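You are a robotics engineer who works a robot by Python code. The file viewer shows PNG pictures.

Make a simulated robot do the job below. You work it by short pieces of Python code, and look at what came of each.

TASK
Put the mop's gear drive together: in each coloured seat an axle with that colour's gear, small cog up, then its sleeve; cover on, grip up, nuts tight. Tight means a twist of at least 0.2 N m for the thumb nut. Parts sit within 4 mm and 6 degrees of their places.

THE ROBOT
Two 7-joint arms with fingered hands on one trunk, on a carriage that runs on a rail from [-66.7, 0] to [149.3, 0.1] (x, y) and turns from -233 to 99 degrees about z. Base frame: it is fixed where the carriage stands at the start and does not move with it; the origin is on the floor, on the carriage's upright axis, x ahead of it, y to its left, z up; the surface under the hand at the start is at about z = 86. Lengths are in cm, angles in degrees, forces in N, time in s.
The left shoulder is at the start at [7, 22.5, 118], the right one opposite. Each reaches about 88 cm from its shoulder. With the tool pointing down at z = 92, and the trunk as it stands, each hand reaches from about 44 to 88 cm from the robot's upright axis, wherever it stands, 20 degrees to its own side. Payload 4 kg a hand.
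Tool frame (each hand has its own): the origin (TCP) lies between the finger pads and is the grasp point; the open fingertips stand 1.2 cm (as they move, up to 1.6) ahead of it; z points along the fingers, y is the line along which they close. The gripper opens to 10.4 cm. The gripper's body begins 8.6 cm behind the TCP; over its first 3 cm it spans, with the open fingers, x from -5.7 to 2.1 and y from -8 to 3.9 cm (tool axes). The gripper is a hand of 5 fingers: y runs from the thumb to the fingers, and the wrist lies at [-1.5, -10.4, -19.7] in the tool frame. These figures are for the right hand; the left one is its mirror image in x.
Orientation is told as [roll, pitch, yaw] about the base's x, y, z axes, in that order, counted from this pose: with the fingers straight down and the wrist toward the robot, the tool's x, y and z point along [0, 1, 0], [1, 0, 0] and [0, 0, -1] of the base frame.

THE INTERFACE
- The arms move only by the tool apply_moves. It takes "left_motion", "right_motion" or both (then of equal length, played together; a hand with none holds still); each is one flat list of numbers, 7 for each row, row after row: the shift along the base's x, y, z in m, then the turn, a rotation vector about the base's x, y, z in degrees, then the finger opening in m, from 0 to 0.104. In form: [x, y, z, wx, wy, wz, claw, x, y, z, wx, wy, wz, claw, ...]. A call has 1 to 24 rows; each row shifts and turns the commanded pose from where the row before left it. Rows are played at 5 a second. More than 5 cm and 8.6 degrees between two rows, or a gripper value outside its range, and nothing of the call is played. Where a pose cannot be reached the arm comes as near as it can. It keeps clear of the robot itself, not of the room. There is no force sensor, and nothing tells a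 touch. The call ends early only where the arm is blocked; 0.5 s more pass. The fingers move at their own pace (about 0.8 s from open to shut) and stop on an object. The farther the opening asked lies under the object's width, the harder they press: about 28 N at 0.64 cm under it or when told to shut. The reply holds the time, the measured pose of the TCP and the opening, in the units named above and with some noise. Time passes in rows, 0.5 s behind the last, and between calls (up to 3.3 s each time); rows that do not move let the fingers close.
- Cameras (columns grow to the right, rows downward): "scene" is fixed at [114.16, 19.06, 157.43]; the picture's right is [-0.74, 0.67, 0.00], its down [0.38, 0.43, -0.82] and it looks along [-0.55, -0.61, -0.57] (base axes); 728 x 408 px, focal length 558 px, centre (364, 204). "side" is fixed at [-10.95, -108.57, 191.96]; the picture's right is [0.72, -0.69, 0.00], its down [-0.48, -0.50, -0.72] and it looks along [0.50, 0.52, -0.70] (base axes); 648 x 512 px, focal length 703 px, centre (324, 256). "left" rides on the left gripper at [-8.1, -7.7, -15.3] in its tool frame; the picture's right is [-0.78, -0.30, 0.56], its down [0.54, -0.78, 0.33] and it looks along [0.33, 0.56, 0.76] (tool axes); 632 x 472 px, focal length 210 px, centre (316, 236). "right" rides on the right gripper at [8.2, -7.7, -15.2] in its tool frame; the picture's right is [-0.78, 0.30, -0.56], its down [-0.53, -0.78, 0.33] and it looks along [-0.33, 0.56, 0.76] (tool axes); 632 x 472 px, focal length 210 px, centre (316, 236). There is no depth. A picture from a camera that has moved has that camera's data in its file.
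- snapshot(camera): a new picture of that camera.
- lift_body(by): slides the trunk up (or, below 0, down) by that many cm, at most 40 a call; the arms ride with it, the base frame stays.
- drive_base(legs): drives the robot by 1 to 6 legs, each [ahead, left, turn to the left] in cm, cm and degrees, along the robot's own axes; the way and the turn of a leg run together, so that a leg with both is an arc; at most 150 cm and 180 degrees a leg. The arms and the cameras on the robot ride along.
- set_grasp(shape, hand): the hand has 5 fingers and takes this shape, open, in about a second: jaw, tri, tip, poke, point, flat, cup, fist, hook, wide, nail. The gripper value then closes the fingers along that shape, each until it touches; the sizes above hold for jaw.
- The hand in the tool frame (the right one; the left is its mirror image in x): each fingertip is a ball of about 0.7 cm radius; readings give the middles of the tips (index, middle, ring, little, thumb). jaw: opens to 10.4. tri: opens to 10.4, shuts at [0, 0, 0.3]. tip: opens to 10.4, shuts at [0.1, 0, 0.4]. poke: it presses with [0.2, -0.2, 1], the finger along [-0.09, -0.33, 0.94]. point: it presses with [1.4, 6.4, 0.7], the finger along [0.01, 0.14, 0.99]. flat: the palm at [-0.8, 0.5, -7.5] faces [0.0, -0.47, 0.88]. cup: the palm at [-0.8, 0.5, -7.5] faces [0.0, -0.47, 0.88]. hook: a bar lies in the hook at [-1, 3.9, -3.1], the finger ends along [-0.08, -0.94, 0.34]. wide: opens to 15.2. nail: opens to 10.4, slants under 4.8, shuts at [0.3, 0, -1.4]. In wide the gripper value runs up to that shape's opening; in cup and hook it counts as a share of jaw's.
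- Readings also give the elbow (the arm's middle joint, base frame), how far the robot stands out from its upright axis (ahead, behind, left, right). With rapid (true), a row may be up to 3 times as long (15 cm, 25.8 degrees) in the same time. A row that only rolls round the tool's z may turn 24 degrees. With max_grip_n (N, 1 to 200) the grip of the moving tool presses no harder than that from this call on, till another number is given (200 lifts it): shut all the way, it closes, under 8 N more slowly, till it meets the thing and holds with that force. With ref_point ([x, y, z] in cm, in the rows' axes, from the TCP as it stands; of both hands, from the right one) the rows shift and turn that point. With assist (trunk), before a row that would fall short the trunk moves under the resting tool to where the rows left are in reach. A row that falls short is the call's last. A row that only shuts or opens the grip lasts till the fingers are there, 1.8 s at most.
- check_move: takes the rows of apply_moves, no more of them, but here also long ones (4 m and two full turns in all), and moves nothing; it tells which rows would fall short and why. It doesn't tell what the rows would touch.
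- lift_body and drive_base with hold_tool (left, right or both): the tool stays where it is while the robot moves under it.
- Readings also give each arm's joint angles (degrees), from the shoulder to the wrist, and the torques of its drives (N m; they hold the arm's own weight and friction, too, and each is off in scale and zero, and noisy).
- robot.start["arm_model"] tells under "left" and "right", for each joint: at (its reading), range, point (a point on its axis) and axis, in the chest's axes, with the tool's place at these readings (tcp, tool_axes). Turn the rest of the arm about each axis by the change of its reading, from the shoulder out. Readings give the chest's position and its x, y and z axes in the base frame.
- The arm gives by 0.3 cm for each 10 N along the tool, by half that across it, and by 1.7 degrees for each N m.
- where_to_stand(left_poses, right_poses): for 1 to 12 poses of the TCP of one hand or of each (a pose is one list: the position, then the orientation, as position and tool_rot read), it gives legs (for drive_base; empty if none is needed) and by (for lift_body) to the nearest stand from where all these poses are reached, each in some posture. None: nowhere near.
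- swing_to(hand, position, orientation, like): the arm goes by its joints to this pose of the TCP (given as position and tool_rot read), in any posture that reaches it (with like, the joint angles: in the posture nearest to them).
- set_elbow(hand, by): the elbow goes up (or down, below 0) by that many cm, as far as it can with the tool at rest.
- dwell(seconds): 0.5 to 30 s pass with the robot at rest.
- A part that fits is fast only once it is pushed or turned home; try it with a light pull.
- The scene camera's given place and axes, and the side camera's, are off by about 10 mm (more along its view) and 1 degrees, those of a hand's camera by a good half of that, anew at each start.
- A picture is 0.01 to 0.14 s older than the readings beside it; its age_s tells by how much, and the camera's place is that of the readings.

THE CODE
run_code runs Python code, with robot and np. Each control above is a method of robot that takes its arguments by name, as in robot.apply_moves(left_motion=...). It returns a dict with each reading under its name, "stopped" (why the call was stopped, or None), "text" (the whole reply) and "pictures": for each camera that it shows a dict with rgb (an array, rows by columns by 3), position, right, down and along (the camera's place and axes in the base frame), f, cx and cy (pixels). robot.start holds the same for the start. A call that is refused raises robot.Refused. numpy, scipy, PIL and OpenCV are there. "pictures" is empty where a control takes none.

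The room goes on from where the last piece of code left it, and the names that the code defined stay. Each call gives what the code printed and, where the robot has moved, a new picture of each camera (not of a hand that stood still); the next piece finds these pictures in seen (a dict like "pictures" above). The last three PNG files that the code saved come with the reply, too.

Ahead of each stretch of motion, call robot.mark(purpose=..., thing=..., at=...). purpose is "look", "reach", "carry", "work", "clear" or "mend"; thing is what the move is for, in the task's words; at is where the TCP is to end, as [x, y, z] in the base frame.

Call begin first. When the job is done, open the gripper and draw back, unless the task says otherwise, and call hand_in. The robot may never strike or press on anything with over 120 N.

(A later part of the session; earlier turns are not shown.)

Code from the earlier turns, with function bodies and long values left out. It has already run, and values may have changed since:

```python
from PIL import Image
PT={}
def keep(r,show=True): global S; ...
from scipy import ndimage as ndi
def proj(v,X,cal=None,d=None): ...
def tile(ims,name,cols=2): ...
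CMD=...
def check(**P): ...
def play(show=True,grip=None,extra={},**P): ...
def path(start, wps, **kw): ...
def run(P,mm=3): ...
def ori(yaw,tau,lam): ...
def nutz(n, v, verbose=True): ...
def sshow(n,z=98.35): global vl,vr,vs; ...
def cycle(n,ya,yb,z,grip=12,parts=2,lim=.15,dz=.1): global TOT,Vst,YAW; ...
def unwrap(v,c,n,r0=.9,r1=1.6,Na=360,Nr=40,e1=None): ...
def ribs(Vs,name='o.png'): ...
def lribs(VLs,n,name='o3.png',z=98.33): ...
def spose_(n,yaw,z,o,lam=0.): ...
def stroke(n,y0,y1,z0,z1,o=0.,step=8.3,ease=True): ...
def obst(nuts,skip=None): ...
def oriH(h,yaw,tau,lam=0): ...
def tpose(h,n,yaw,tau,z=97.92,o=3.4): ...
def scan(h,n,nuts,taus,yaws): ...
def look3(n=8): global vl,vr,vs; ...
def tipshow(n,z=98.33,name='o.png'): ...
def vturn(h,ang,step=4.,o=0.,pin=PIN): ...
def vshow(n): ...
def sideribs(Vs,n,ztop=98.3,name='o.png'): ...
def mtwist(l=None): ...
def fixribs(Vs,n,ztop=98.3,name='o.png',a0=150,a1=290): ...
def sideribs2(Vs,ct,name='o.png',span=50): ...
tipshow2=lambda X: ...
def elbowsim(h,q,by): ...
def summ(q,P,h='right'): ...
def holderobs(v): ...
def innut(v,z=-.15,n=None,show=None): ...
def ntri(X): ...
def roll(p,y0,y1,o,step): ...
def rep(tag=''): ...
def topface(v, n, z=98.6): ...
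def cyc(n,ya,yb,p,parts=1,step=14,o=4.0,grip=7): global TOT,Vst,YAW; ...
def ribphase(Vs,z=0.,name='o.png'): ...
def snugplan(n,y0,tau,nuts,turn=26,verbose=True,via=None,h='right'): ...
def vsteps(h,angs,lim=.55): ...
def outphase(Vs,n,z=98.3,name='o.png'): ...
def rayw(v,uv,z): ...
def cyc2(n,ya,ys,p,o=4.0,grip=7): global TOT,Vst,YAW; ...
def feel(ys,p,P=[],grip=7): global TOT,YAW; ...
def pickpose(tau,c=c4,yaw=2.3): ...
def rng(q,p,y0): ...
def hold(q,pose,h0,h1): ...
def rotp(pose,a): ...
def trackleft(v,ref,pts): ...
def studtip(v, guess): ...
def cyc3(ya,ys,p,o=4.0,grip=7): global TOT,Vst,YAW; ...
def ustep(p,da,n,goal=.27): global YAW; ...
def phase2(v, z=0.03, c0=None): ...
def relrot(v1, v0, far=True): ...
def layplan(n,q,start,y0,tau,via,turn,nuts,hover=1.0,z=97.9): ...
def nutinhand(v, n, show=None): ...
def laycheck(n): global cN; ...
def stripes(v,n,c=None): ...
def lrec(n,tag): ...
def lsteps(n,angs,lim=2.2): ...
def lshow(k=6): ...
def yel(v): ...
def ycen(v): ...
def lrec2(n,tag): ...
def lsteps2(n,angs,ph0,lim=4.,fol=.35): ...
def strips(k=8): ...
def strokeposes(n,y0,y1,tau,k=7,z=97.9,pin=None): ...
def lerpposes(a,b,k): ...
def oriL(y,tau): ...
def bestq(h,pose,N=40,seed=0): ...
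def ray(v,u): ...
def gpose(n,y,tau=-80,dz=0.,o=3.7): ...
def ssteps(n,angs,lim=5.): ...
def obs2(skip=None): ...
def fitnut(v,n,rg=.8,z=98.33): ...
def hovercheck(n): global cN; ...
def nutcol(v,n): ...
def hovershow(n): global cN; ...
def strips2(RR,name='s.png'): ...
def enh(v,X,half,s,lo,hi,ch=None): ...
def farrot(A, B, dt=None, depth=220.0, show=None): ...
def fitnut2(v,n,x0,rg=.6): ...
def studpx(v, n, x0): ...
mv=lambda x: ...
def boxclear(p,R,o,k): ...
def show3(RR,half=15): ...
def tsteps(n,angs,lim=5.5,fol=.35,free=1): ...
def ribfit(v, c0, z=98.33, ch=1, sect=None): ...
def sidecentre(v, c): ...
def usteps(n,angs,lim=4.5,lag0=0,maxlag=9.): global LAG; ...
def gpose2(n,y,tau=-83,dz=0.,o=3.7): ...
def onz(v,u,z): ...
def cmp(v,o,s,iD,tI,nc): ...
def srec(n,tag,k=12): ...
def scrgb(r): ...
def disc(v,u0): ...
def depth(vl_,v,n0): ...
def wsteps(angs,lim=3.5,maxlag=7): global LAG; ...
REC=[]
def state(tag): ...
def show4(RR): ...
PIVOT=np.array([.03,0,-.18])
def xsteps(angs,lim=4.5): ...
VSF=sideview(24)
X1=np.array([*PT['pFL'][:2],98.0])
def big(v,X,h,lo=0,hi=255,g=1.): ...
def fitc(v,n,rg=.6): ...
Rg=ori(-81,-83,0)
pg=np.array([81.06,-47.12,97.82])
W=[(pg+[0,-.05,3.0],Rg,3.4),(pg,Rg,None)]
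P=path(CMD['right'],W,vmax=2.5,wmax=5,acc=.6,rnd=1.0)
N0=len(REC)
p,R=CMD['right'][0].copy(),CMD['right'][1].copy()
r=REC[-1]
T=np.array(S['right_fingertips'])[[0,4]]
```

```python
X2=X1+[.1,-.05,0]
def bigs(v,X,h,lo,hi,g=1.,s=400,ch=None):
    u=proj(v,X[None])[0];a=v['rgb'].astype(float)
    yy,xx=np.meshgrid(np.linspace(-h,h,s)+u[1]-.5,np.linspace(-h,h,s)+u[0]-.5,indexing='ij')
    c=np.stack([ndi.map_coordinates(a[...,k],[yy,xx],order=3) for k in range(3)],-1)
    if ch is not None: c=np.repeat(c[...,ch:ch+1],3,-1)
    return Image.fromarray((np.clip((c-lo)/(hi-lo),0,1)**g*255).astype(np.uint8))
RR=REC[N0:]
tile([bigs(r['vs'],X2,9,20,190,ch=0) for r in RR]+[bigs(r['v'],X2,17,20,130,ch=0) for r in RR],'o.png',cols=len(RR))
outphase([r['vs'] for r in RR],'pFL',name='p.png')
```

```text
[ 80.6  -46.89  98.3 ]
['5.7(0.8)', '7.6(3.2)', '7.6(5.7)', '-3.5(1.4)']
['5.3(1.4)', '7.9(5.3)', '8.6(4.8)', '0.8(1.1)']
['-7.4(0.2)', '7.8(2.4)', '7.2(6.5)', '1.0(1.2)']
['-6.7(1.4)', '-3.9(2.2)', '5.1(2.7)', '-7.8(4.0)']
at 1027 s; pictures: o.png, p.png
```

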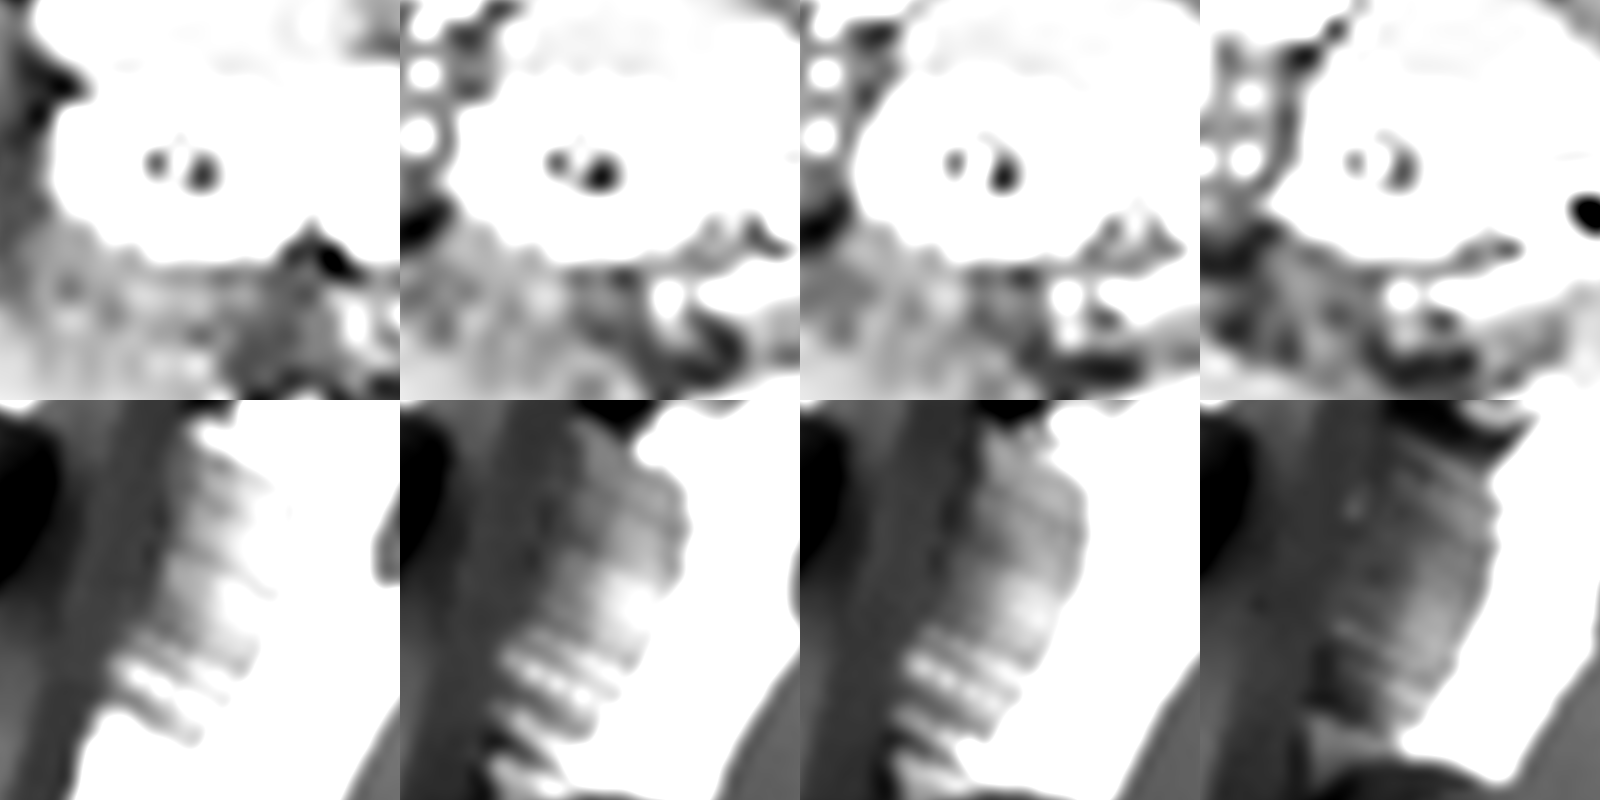

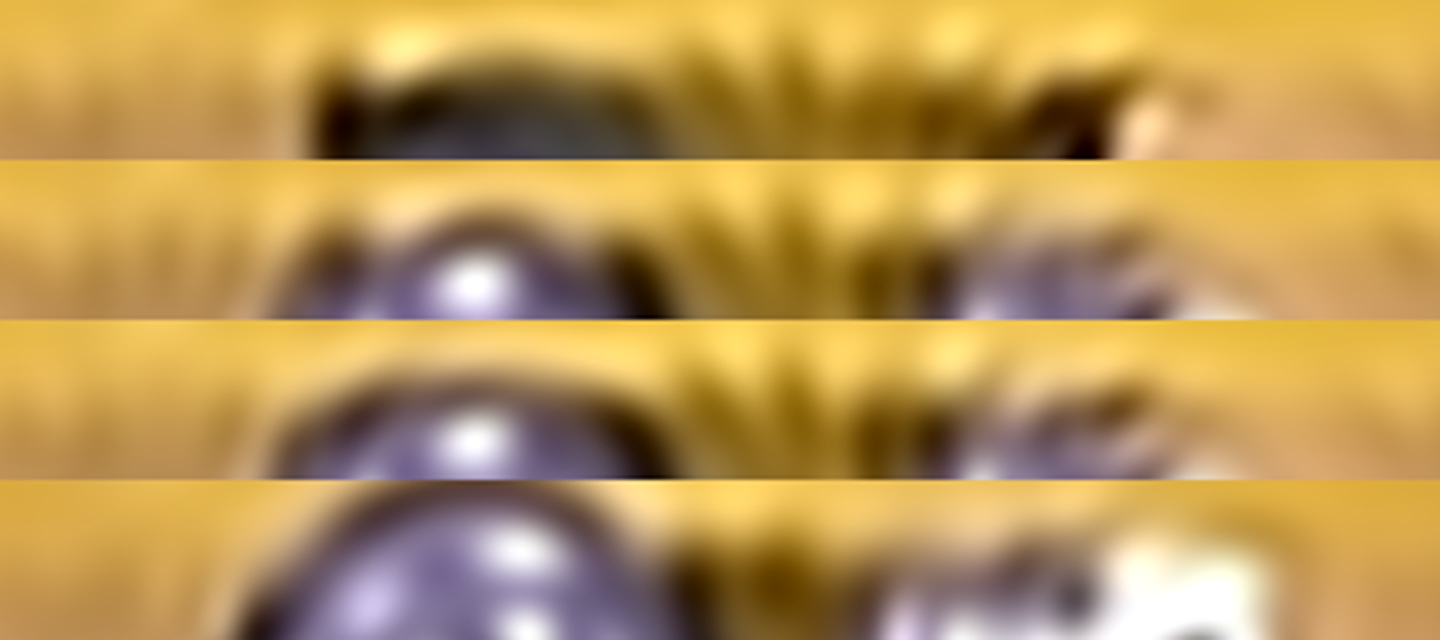

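```python
def ysteps(angs,lim=5.5):
    for a in angs:
        P=vturn('right',a,step=2.1,pin=PIVOT)
        if not check(right=P).startswith('every row'): print('out of reach');return False
        play(right=P,show=False);f=state('turn');T=np.array(S['right_fingertips'])[[0,4]];r=REC[-1]
        if np.linalg.norm(f)>lim or T[0,1]-T[1,1]<1.7 or np.abs(T[:,0]).max()>.5 or np.linalg.norm(r['mv'])>.2 or r['M']>.3: print('stop');return False
    return True
ysteps([4,4])
RR=REC[-4:]
tile([bigs(r['vs'],X2,9,0,255) for r in RR]+[bigs(r['v'],X2,17,20,130,ch=0) for r in RR],'o.png',cols=len(RR))
outphase([REC[N0]['vs']]+[r['vs'] for r in RR],'pFL',name='p.png')
```

```text
turn yaw -85 rib 7.8 (0.03) ab [-0.92  0.43] err [-1.49  0.1   0.27] [[0.17, 0.68, 0.43], [-0.08, -1.03, 0.22]] 0.6 side [ 4.8  2.6 -1.7] M -0.78
    nut top [-0.22 -0.05 -0.94] by readings [-0.25  0.2  -1.08] drive moved [0.26 0.25]
stop
[ 80.6  -46.89  98.3 ]
['5.7(0.8)', '7.6(3.2)', '7.6(5.7)', '-3.5(1.4)']
['5.3(1.4)', '7.9(5.3)', '8.6(4.8)', '0.8(1.1)']
['-7.4(0.2)', '7.8(2.4)', '7.2(6.5)', '1.0(1.2)']
['-6.7(1.4)', '-3.9(2.2)', '5.1(2.7)', '-7.8(4.0)']
['5.4(4.1)', '6.0(2.2)', '-1.4(2.0)', '2.5(1.9)']
at 1028 s; pictures: scene, right, side, o.png, p.png
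```

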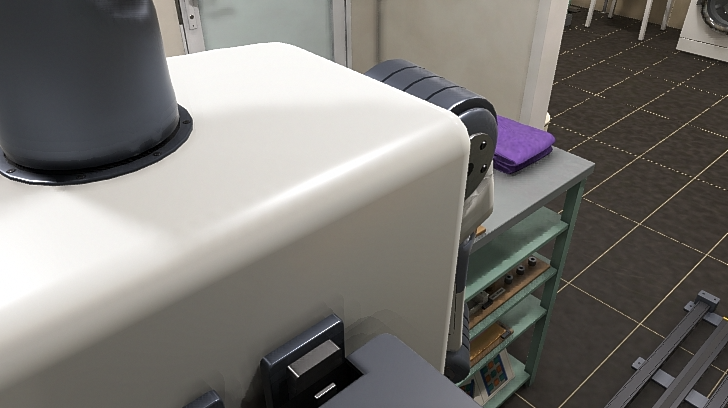

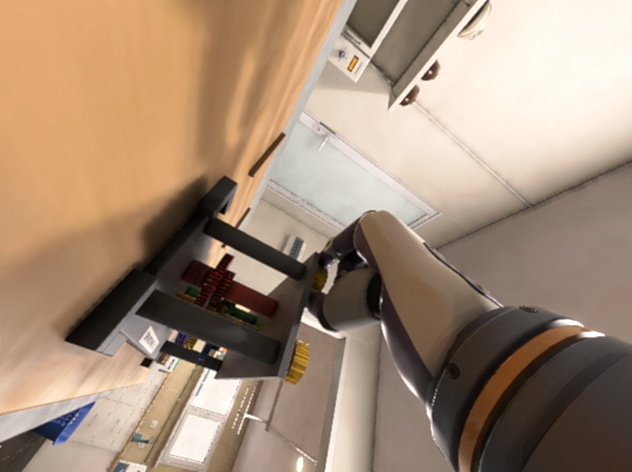

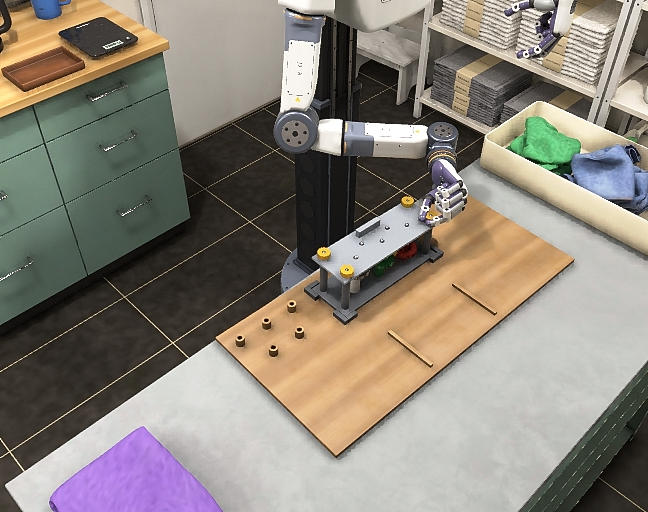

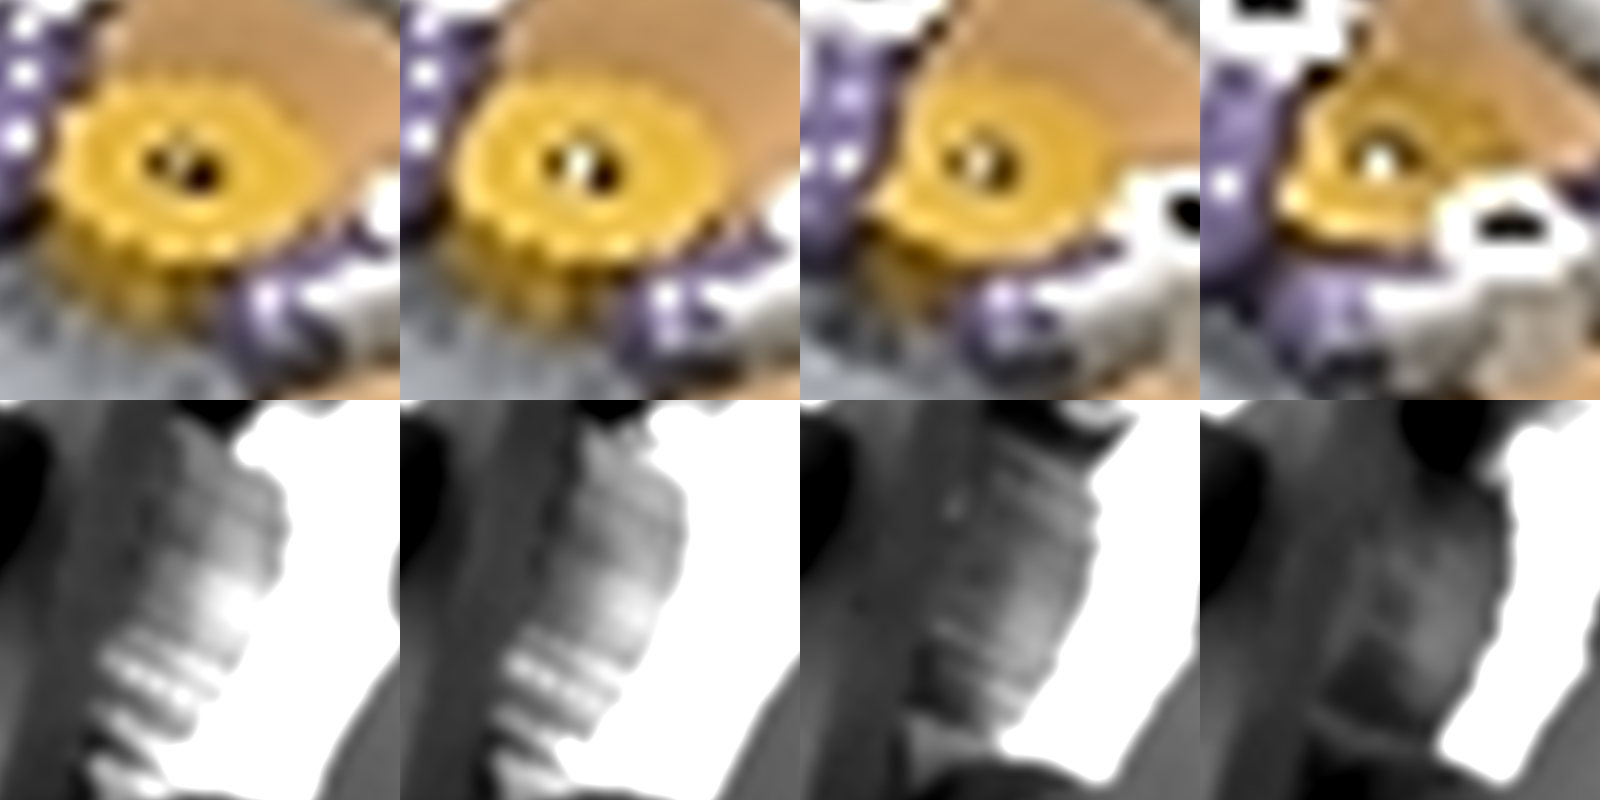

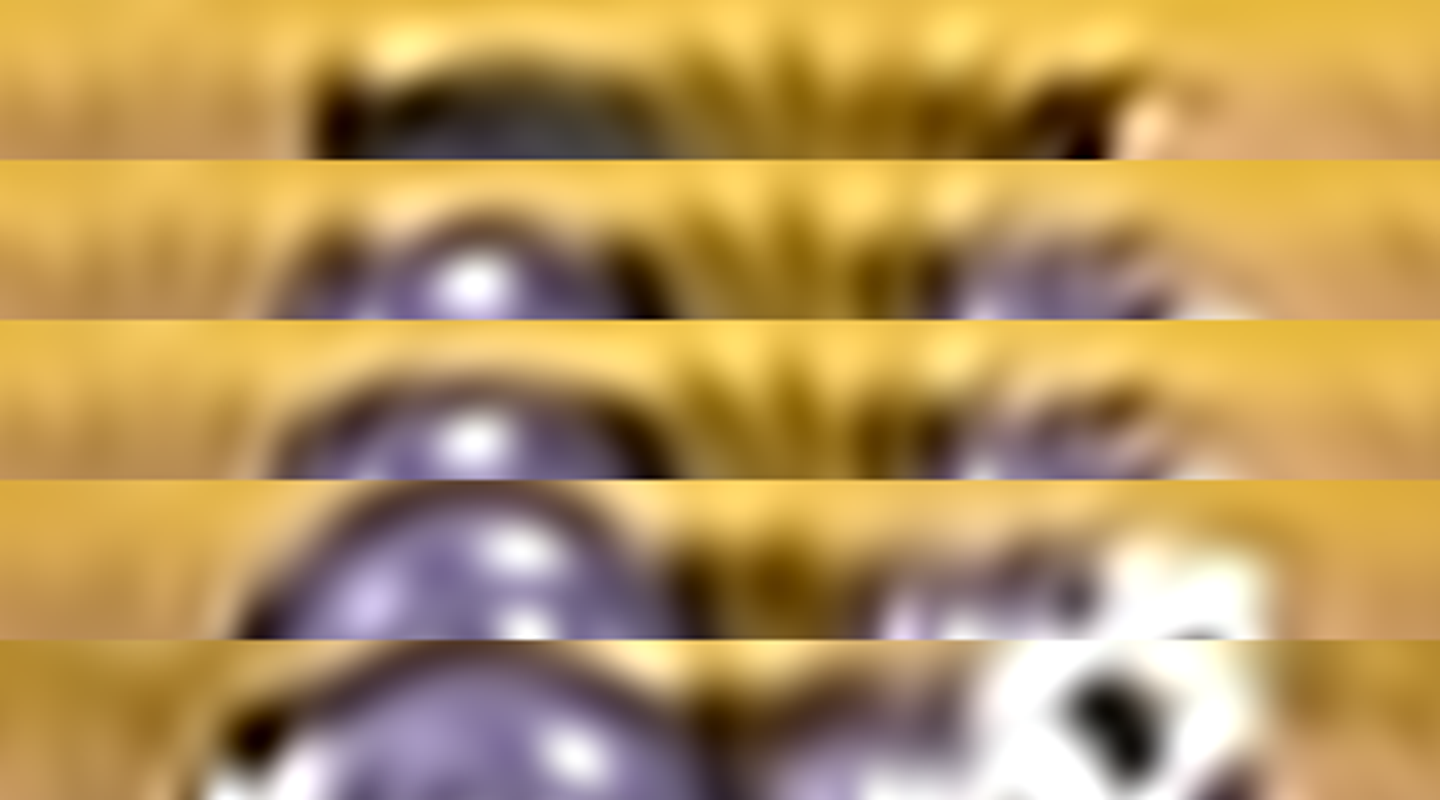

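```python
robot.mark(purpose="mend",thing="thumb nut",at=[80.55,-46.95,97.8])
p,R=CMD['right'][0].copy(),CMD['right'][1].copy()
zh=R[:,2]*[1,1,0];zh/=np.linalg.norm(zh)
p2=p-.15*zh+[0,0,-.04]
play(right=[(p,R,3.2),(p2,R,3.2)],show=False);state('open')
RR=[REC[0],REC[N0],REC[-1]]
tile([bigs(r['vs'],X2,9,0,255) for r in RR]+[bigs(r['v'],X2,17,10,180,ch=0) for r in RR],'o.png',cols=len(RR))
outphase([r['vs'] for r in RR[1:]],'pFL',name='p.png')
for n in ('pFL','pNL'):
    print(n,[(fitc(r['vs'],n,.3)[:2].round(2).tolist()) for r in RR])
```

```text
open yaw -85 rib 7.3 (0.02) ab [-0.33  0.21] err [-0.65  0.13  0.08] [[-0.04, 2.29, 0.39], [-0.08, -2.31, 0.35]] 3.56 side [ 0.5 -0.  -0. ] M 0.00
    nut top [-0.44 -0.19  0.  ] by readings [-0.34  0.18 -0.11] drive moved [0.03 0.1 ]
[ 80.6  -46.89  98.3 ]
['5.7(0.8)', '7.6(3.2)', '7.6(5.7)', '-3.5(1.4)']
['-6.7(1.0)', '7.6(2.6)', '-9.6(5.4)', '-6.3(2.3)']
pFL [[80.46, -46.88], [80.58, -46.9], [80.6, -46.76]]
pNL [[80.77, -40.5], [80.85, -40.52], [80.87, -40.4]]
at 1029 s; pictures: scene, right, left, side, o.png, p.png
```

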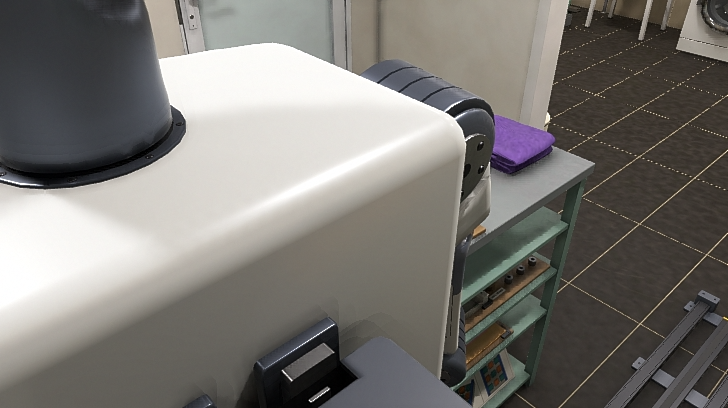

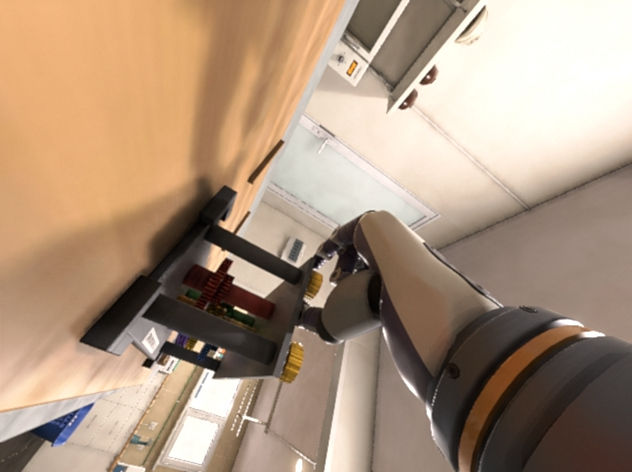

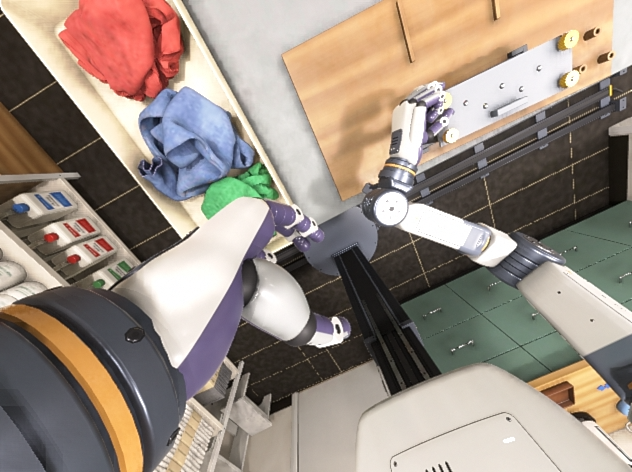

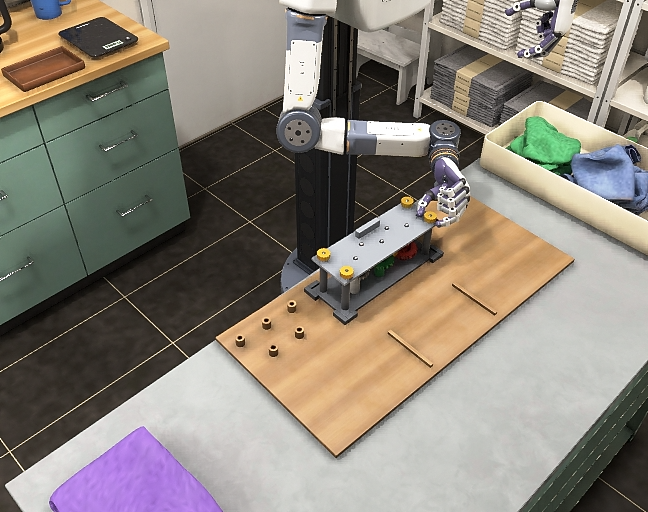

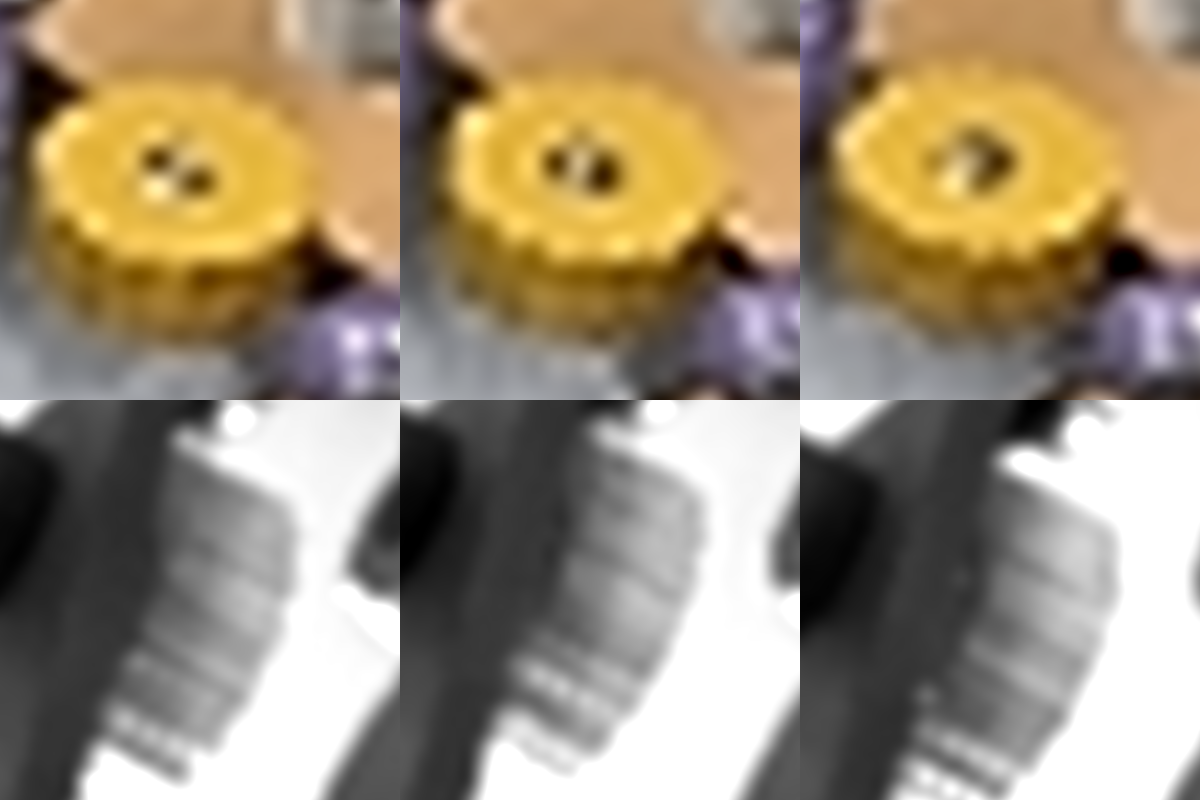

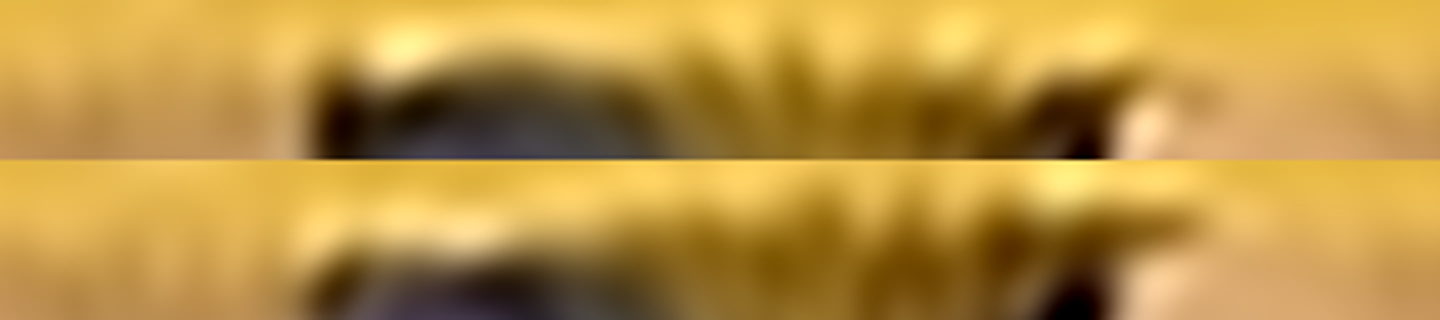

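```python
robot.mark(purpose="work",thing="thumb nut",at=[80.55,-46.85,97.8])
PT['pFL'][:2]+=[.02,.12];SREF2=studpx(REC[-1]['vs'],'pFR',(0,0));X2=np.array([*PT['pFL'][:2],98.0]);N1=len(REC)-1
p,R=CMD['right'][0].copy(),CMD['right'][1].copy()
p=p-.12*R[:,1]
play(right=[(p,R,3.2),(p,R,0),(p,R,0)],grip=12,show=False);state('12 N')
r=REC[-1];T=np.array(S['right_fingertips'])[[0,4]]
if -.3<r['M']<.2 and T[0,1]-T[1,1]>2.8 and np.abs(T[:,0]).max()<.3:
    play(right=[(p,R,0),(p,R,0)],grip=16,show=False);state('16 N')
def view2(RR):
    tile([bigs(r['vs'],X2,9,0,255,s=300) for r in RR]+[Image.fromarray(np.clip(r['v']['rgb'][266:301,296:331,0].astype(float)*1.5-15,0,255).astype(np.uint8)).convert('RGB').resize((300,300),Image.LANCZOS) for r in RR],'o.png',cols=len(RR))
view2(REC[N1:])
```

```text
12 N yaw -85 rib 4.4 (0.02) ab [-0.56  0.23] err [-0.62  0.09  0.  ] [[0.03, 1.26, 0.35], [0.07, -1.42, 0.21]] 1.85 side [ 1.  -0.  -0.1] M -0.02
    nut top [-0.38 -0.15 -0.18] by readings [-0.54  0.01 -0.34] drive moved [-0.02 -0.  ]
at 1031 s; pictures: scene, right, side, o.png
```

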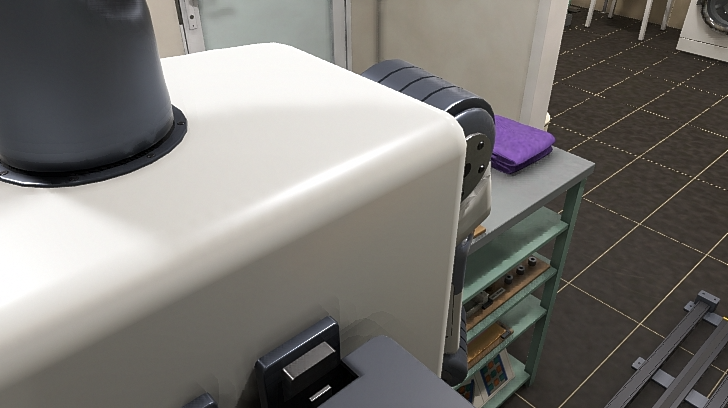

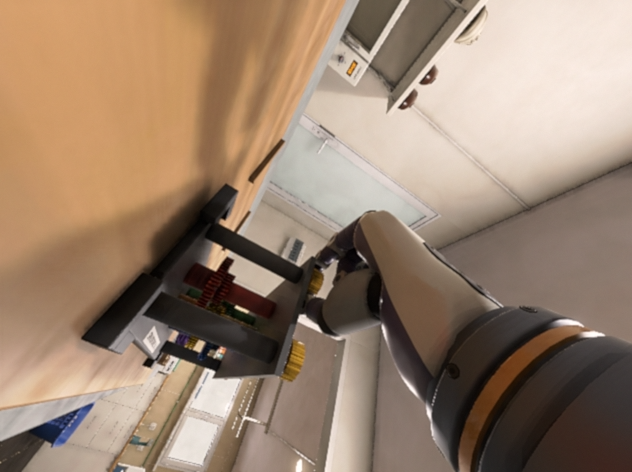

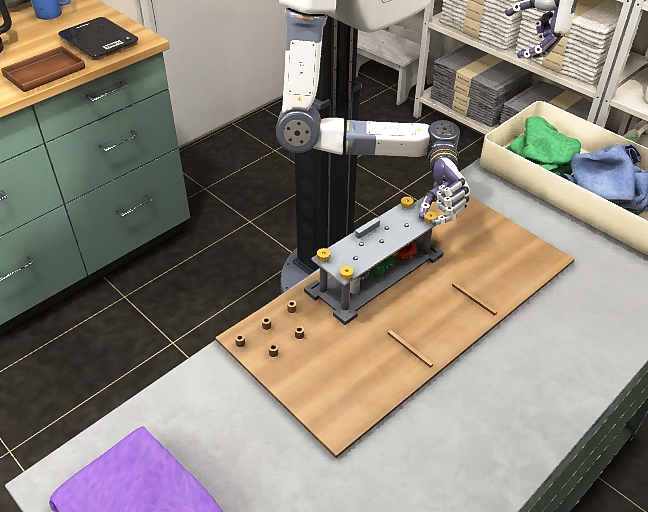

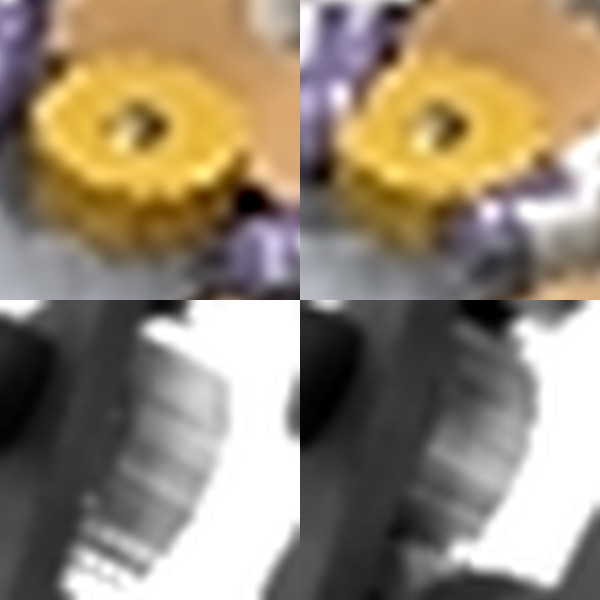

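```python
p,R=CMD['right'][0].copy(),CMD['right'][1].copy()
play(right=[(p,R,0),(p,R,0)],grip=15,show=False);state('15 N')
r=REC[-1];T=np.array(S['right_fingertips'])[[0,4]]
def ysteps(angs,lim=4,mlo=-.5,mhi=.3,sep=2.2):
    for a in angs:
        P=vturn('right',a,step=2.1,pin=PIVOT)
        if not check(right=P).startswith('every row'): print('out of reach');return False
        play(right=P,show=False);f=state('turn');T=np.array(S['right_fingertips'])[[0,4]];r=REC[-1]
        if np.linalg.norm(f)>lim or T[0,1]-T[1,1]<sep or np.abs(T[:,0]).max()>.5 or np.linalg.norm(r['mv'])>.15 or not mlo<r['M']<mhi: print('stop');return False
    return True
PIVOT=np.array([0.03,0,-.1])
if -.35<r['M']<.2 and T[0,1]-T[1,1]>2.3 and np.abs(T[:,0]).max()<.3: ysteps([4,4])
view2(REC[N1:])
outphase([r['vs'] for r in REC[N1:]],'pFL',name='p.png')
```

```text
15 N yaw -85 rib 5.3 (0.02) ab [-0.67  0.09] err [-0.75  0.13  0.12] [[0.06, 1.13, 0.26], [0.04, -1.47, 0.14]] 1.49 side [ 1.2  0.5 -0.4] M -0.16
    nut top [-0.25 -0.   -0.11] by readings [-0.41  0.1  -0.24] drive moved [-0.03 -0.  ]
turn yaw -89 rib 10.0 (0.03) ab [-0.66  0.07] err [-0.65  0.14  0.15] [[0.4, 1.34, 0.33], [0.02, -1.34, 0.21]] 1.5 side [ 4.1  0.5 -0.6] M -0.22
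    nut top [-0.3   0.02 -0.08] by readings [-0.46  0.23 -0.27] drive moved [-0.03  0.  ]
stop
[ 80.62 -46.74  98.3 ]
['-10.8(1.8)', '9.4(2.2)', '-5.3(5.9)', '-8.9(1.9)']
['9.1(5.6)', '-7.0(2.0)', '-8.1(6.1)', '10.9(3.3)']
['0.8(4.7)', '-6.2(2.0)', '-8.1(5.3)', '0.3(1.1)']
['-0.9(7.5)', '-4.1(2.0)', '11.2(6.4)', '2.9(1.0)']
at 1034 s; pictures: scene, right, side, o.png, p.png
```

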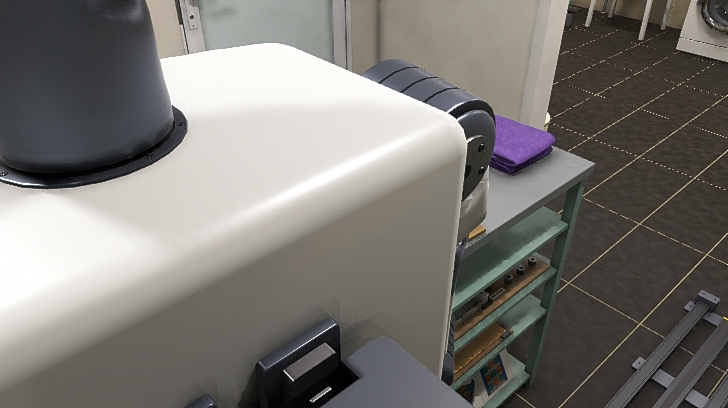

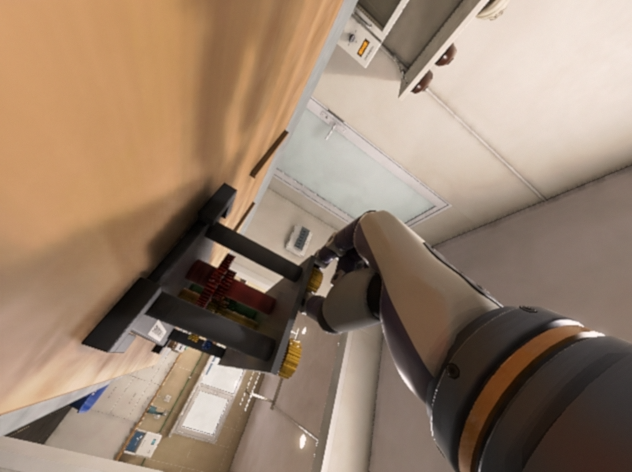

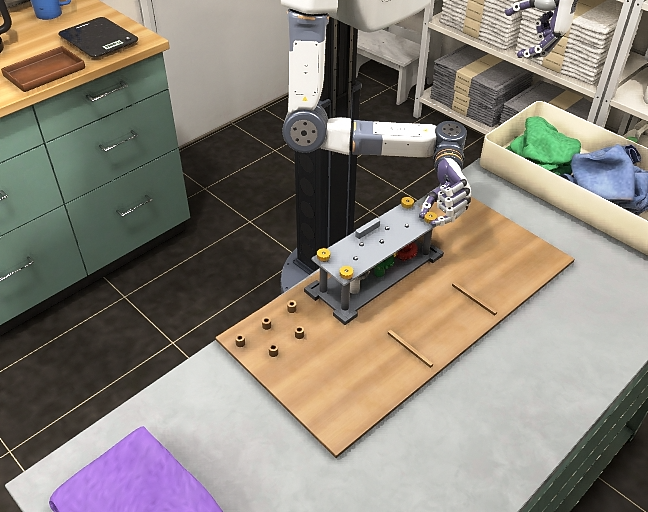

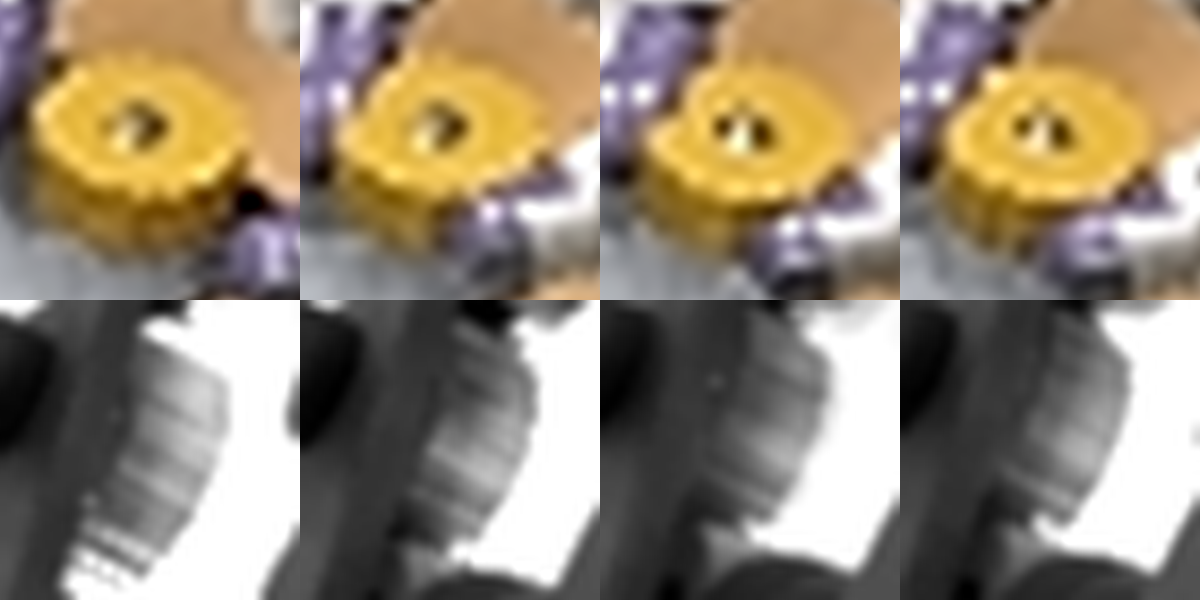

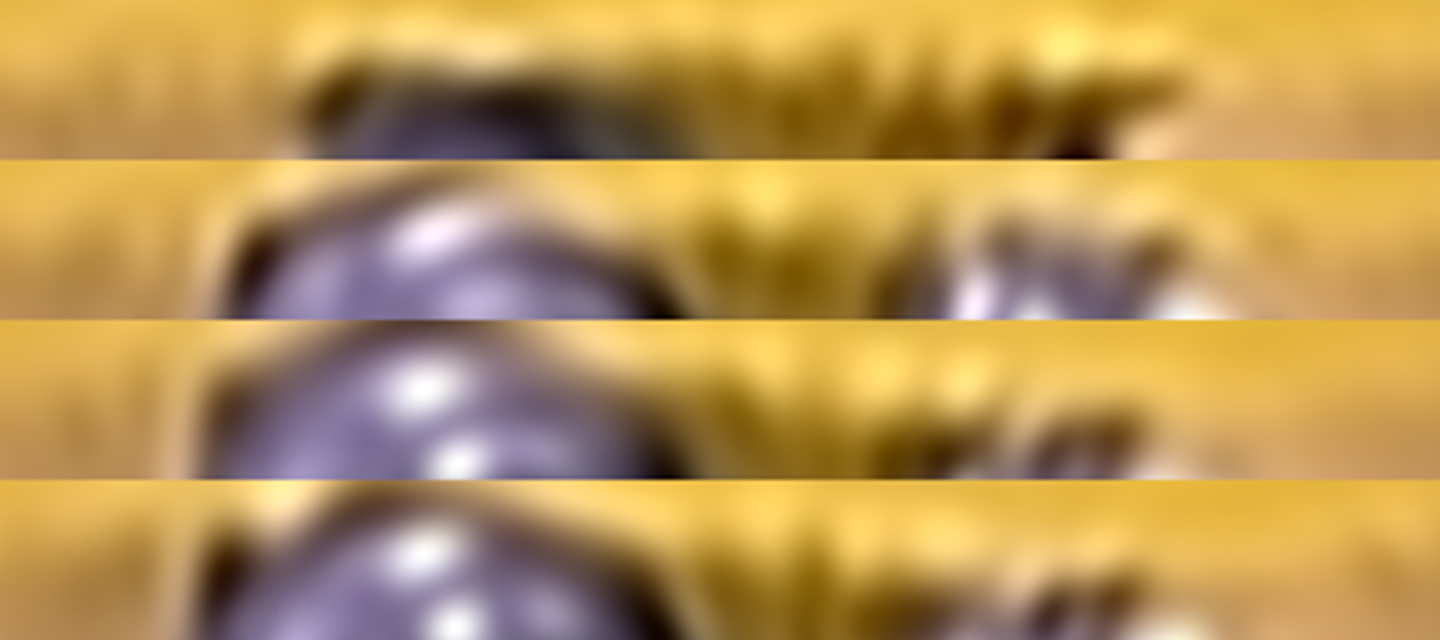

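```python
ysteps([4,4,4],lim=6.5)
view2(REC[-5:])
outphase([REC[N1]['vs']]+[r['vs'] for r in REC[-5:]],'pFL',name='p.png')
```

```text
turn yaw -93 rib 15.1 (0.02) ab [-0.93  0.47] err [-1.37  0.27  0.12] [[0.09, 0.84, 0.31], [-0.03, -0.92, 0.27]] 1.1 side [ 4.3  4.4 -2.6] M -1.17
    nut top [-0.26  0.09 -0.95] by readings [-0.36  0.27 -1.09] drive moved [ 0.   -0.02]
stop
[ 80.62 -46.74  98.3 ]
['-10.8(1.8)', '9.4(2.2)', '-5.3(5.9)', '-8.9(1.9)']
['-10.8(1.8)', '9.4(2.2)', '-5.3(5.9)', '-8.9(1.9)']
['9.1(5.6)', '-7.0(2.0)', '-8.1(6.1)', '10.9(3.3)']
['0.8(4.7)', '-6.2(2.0)', '-8.1(5.3)', '0.3(1.1)']
['-0.9(7.5)', '-4.1(2.0)', '11.2(6.4)', '2.9(1.0)']
['8.3(7.0)', '1.0(1.5)', '10.8(10.1)', '-0.2(5.2)']
at 1035 s; pictures: scene, right, side, o.png, p.png
```

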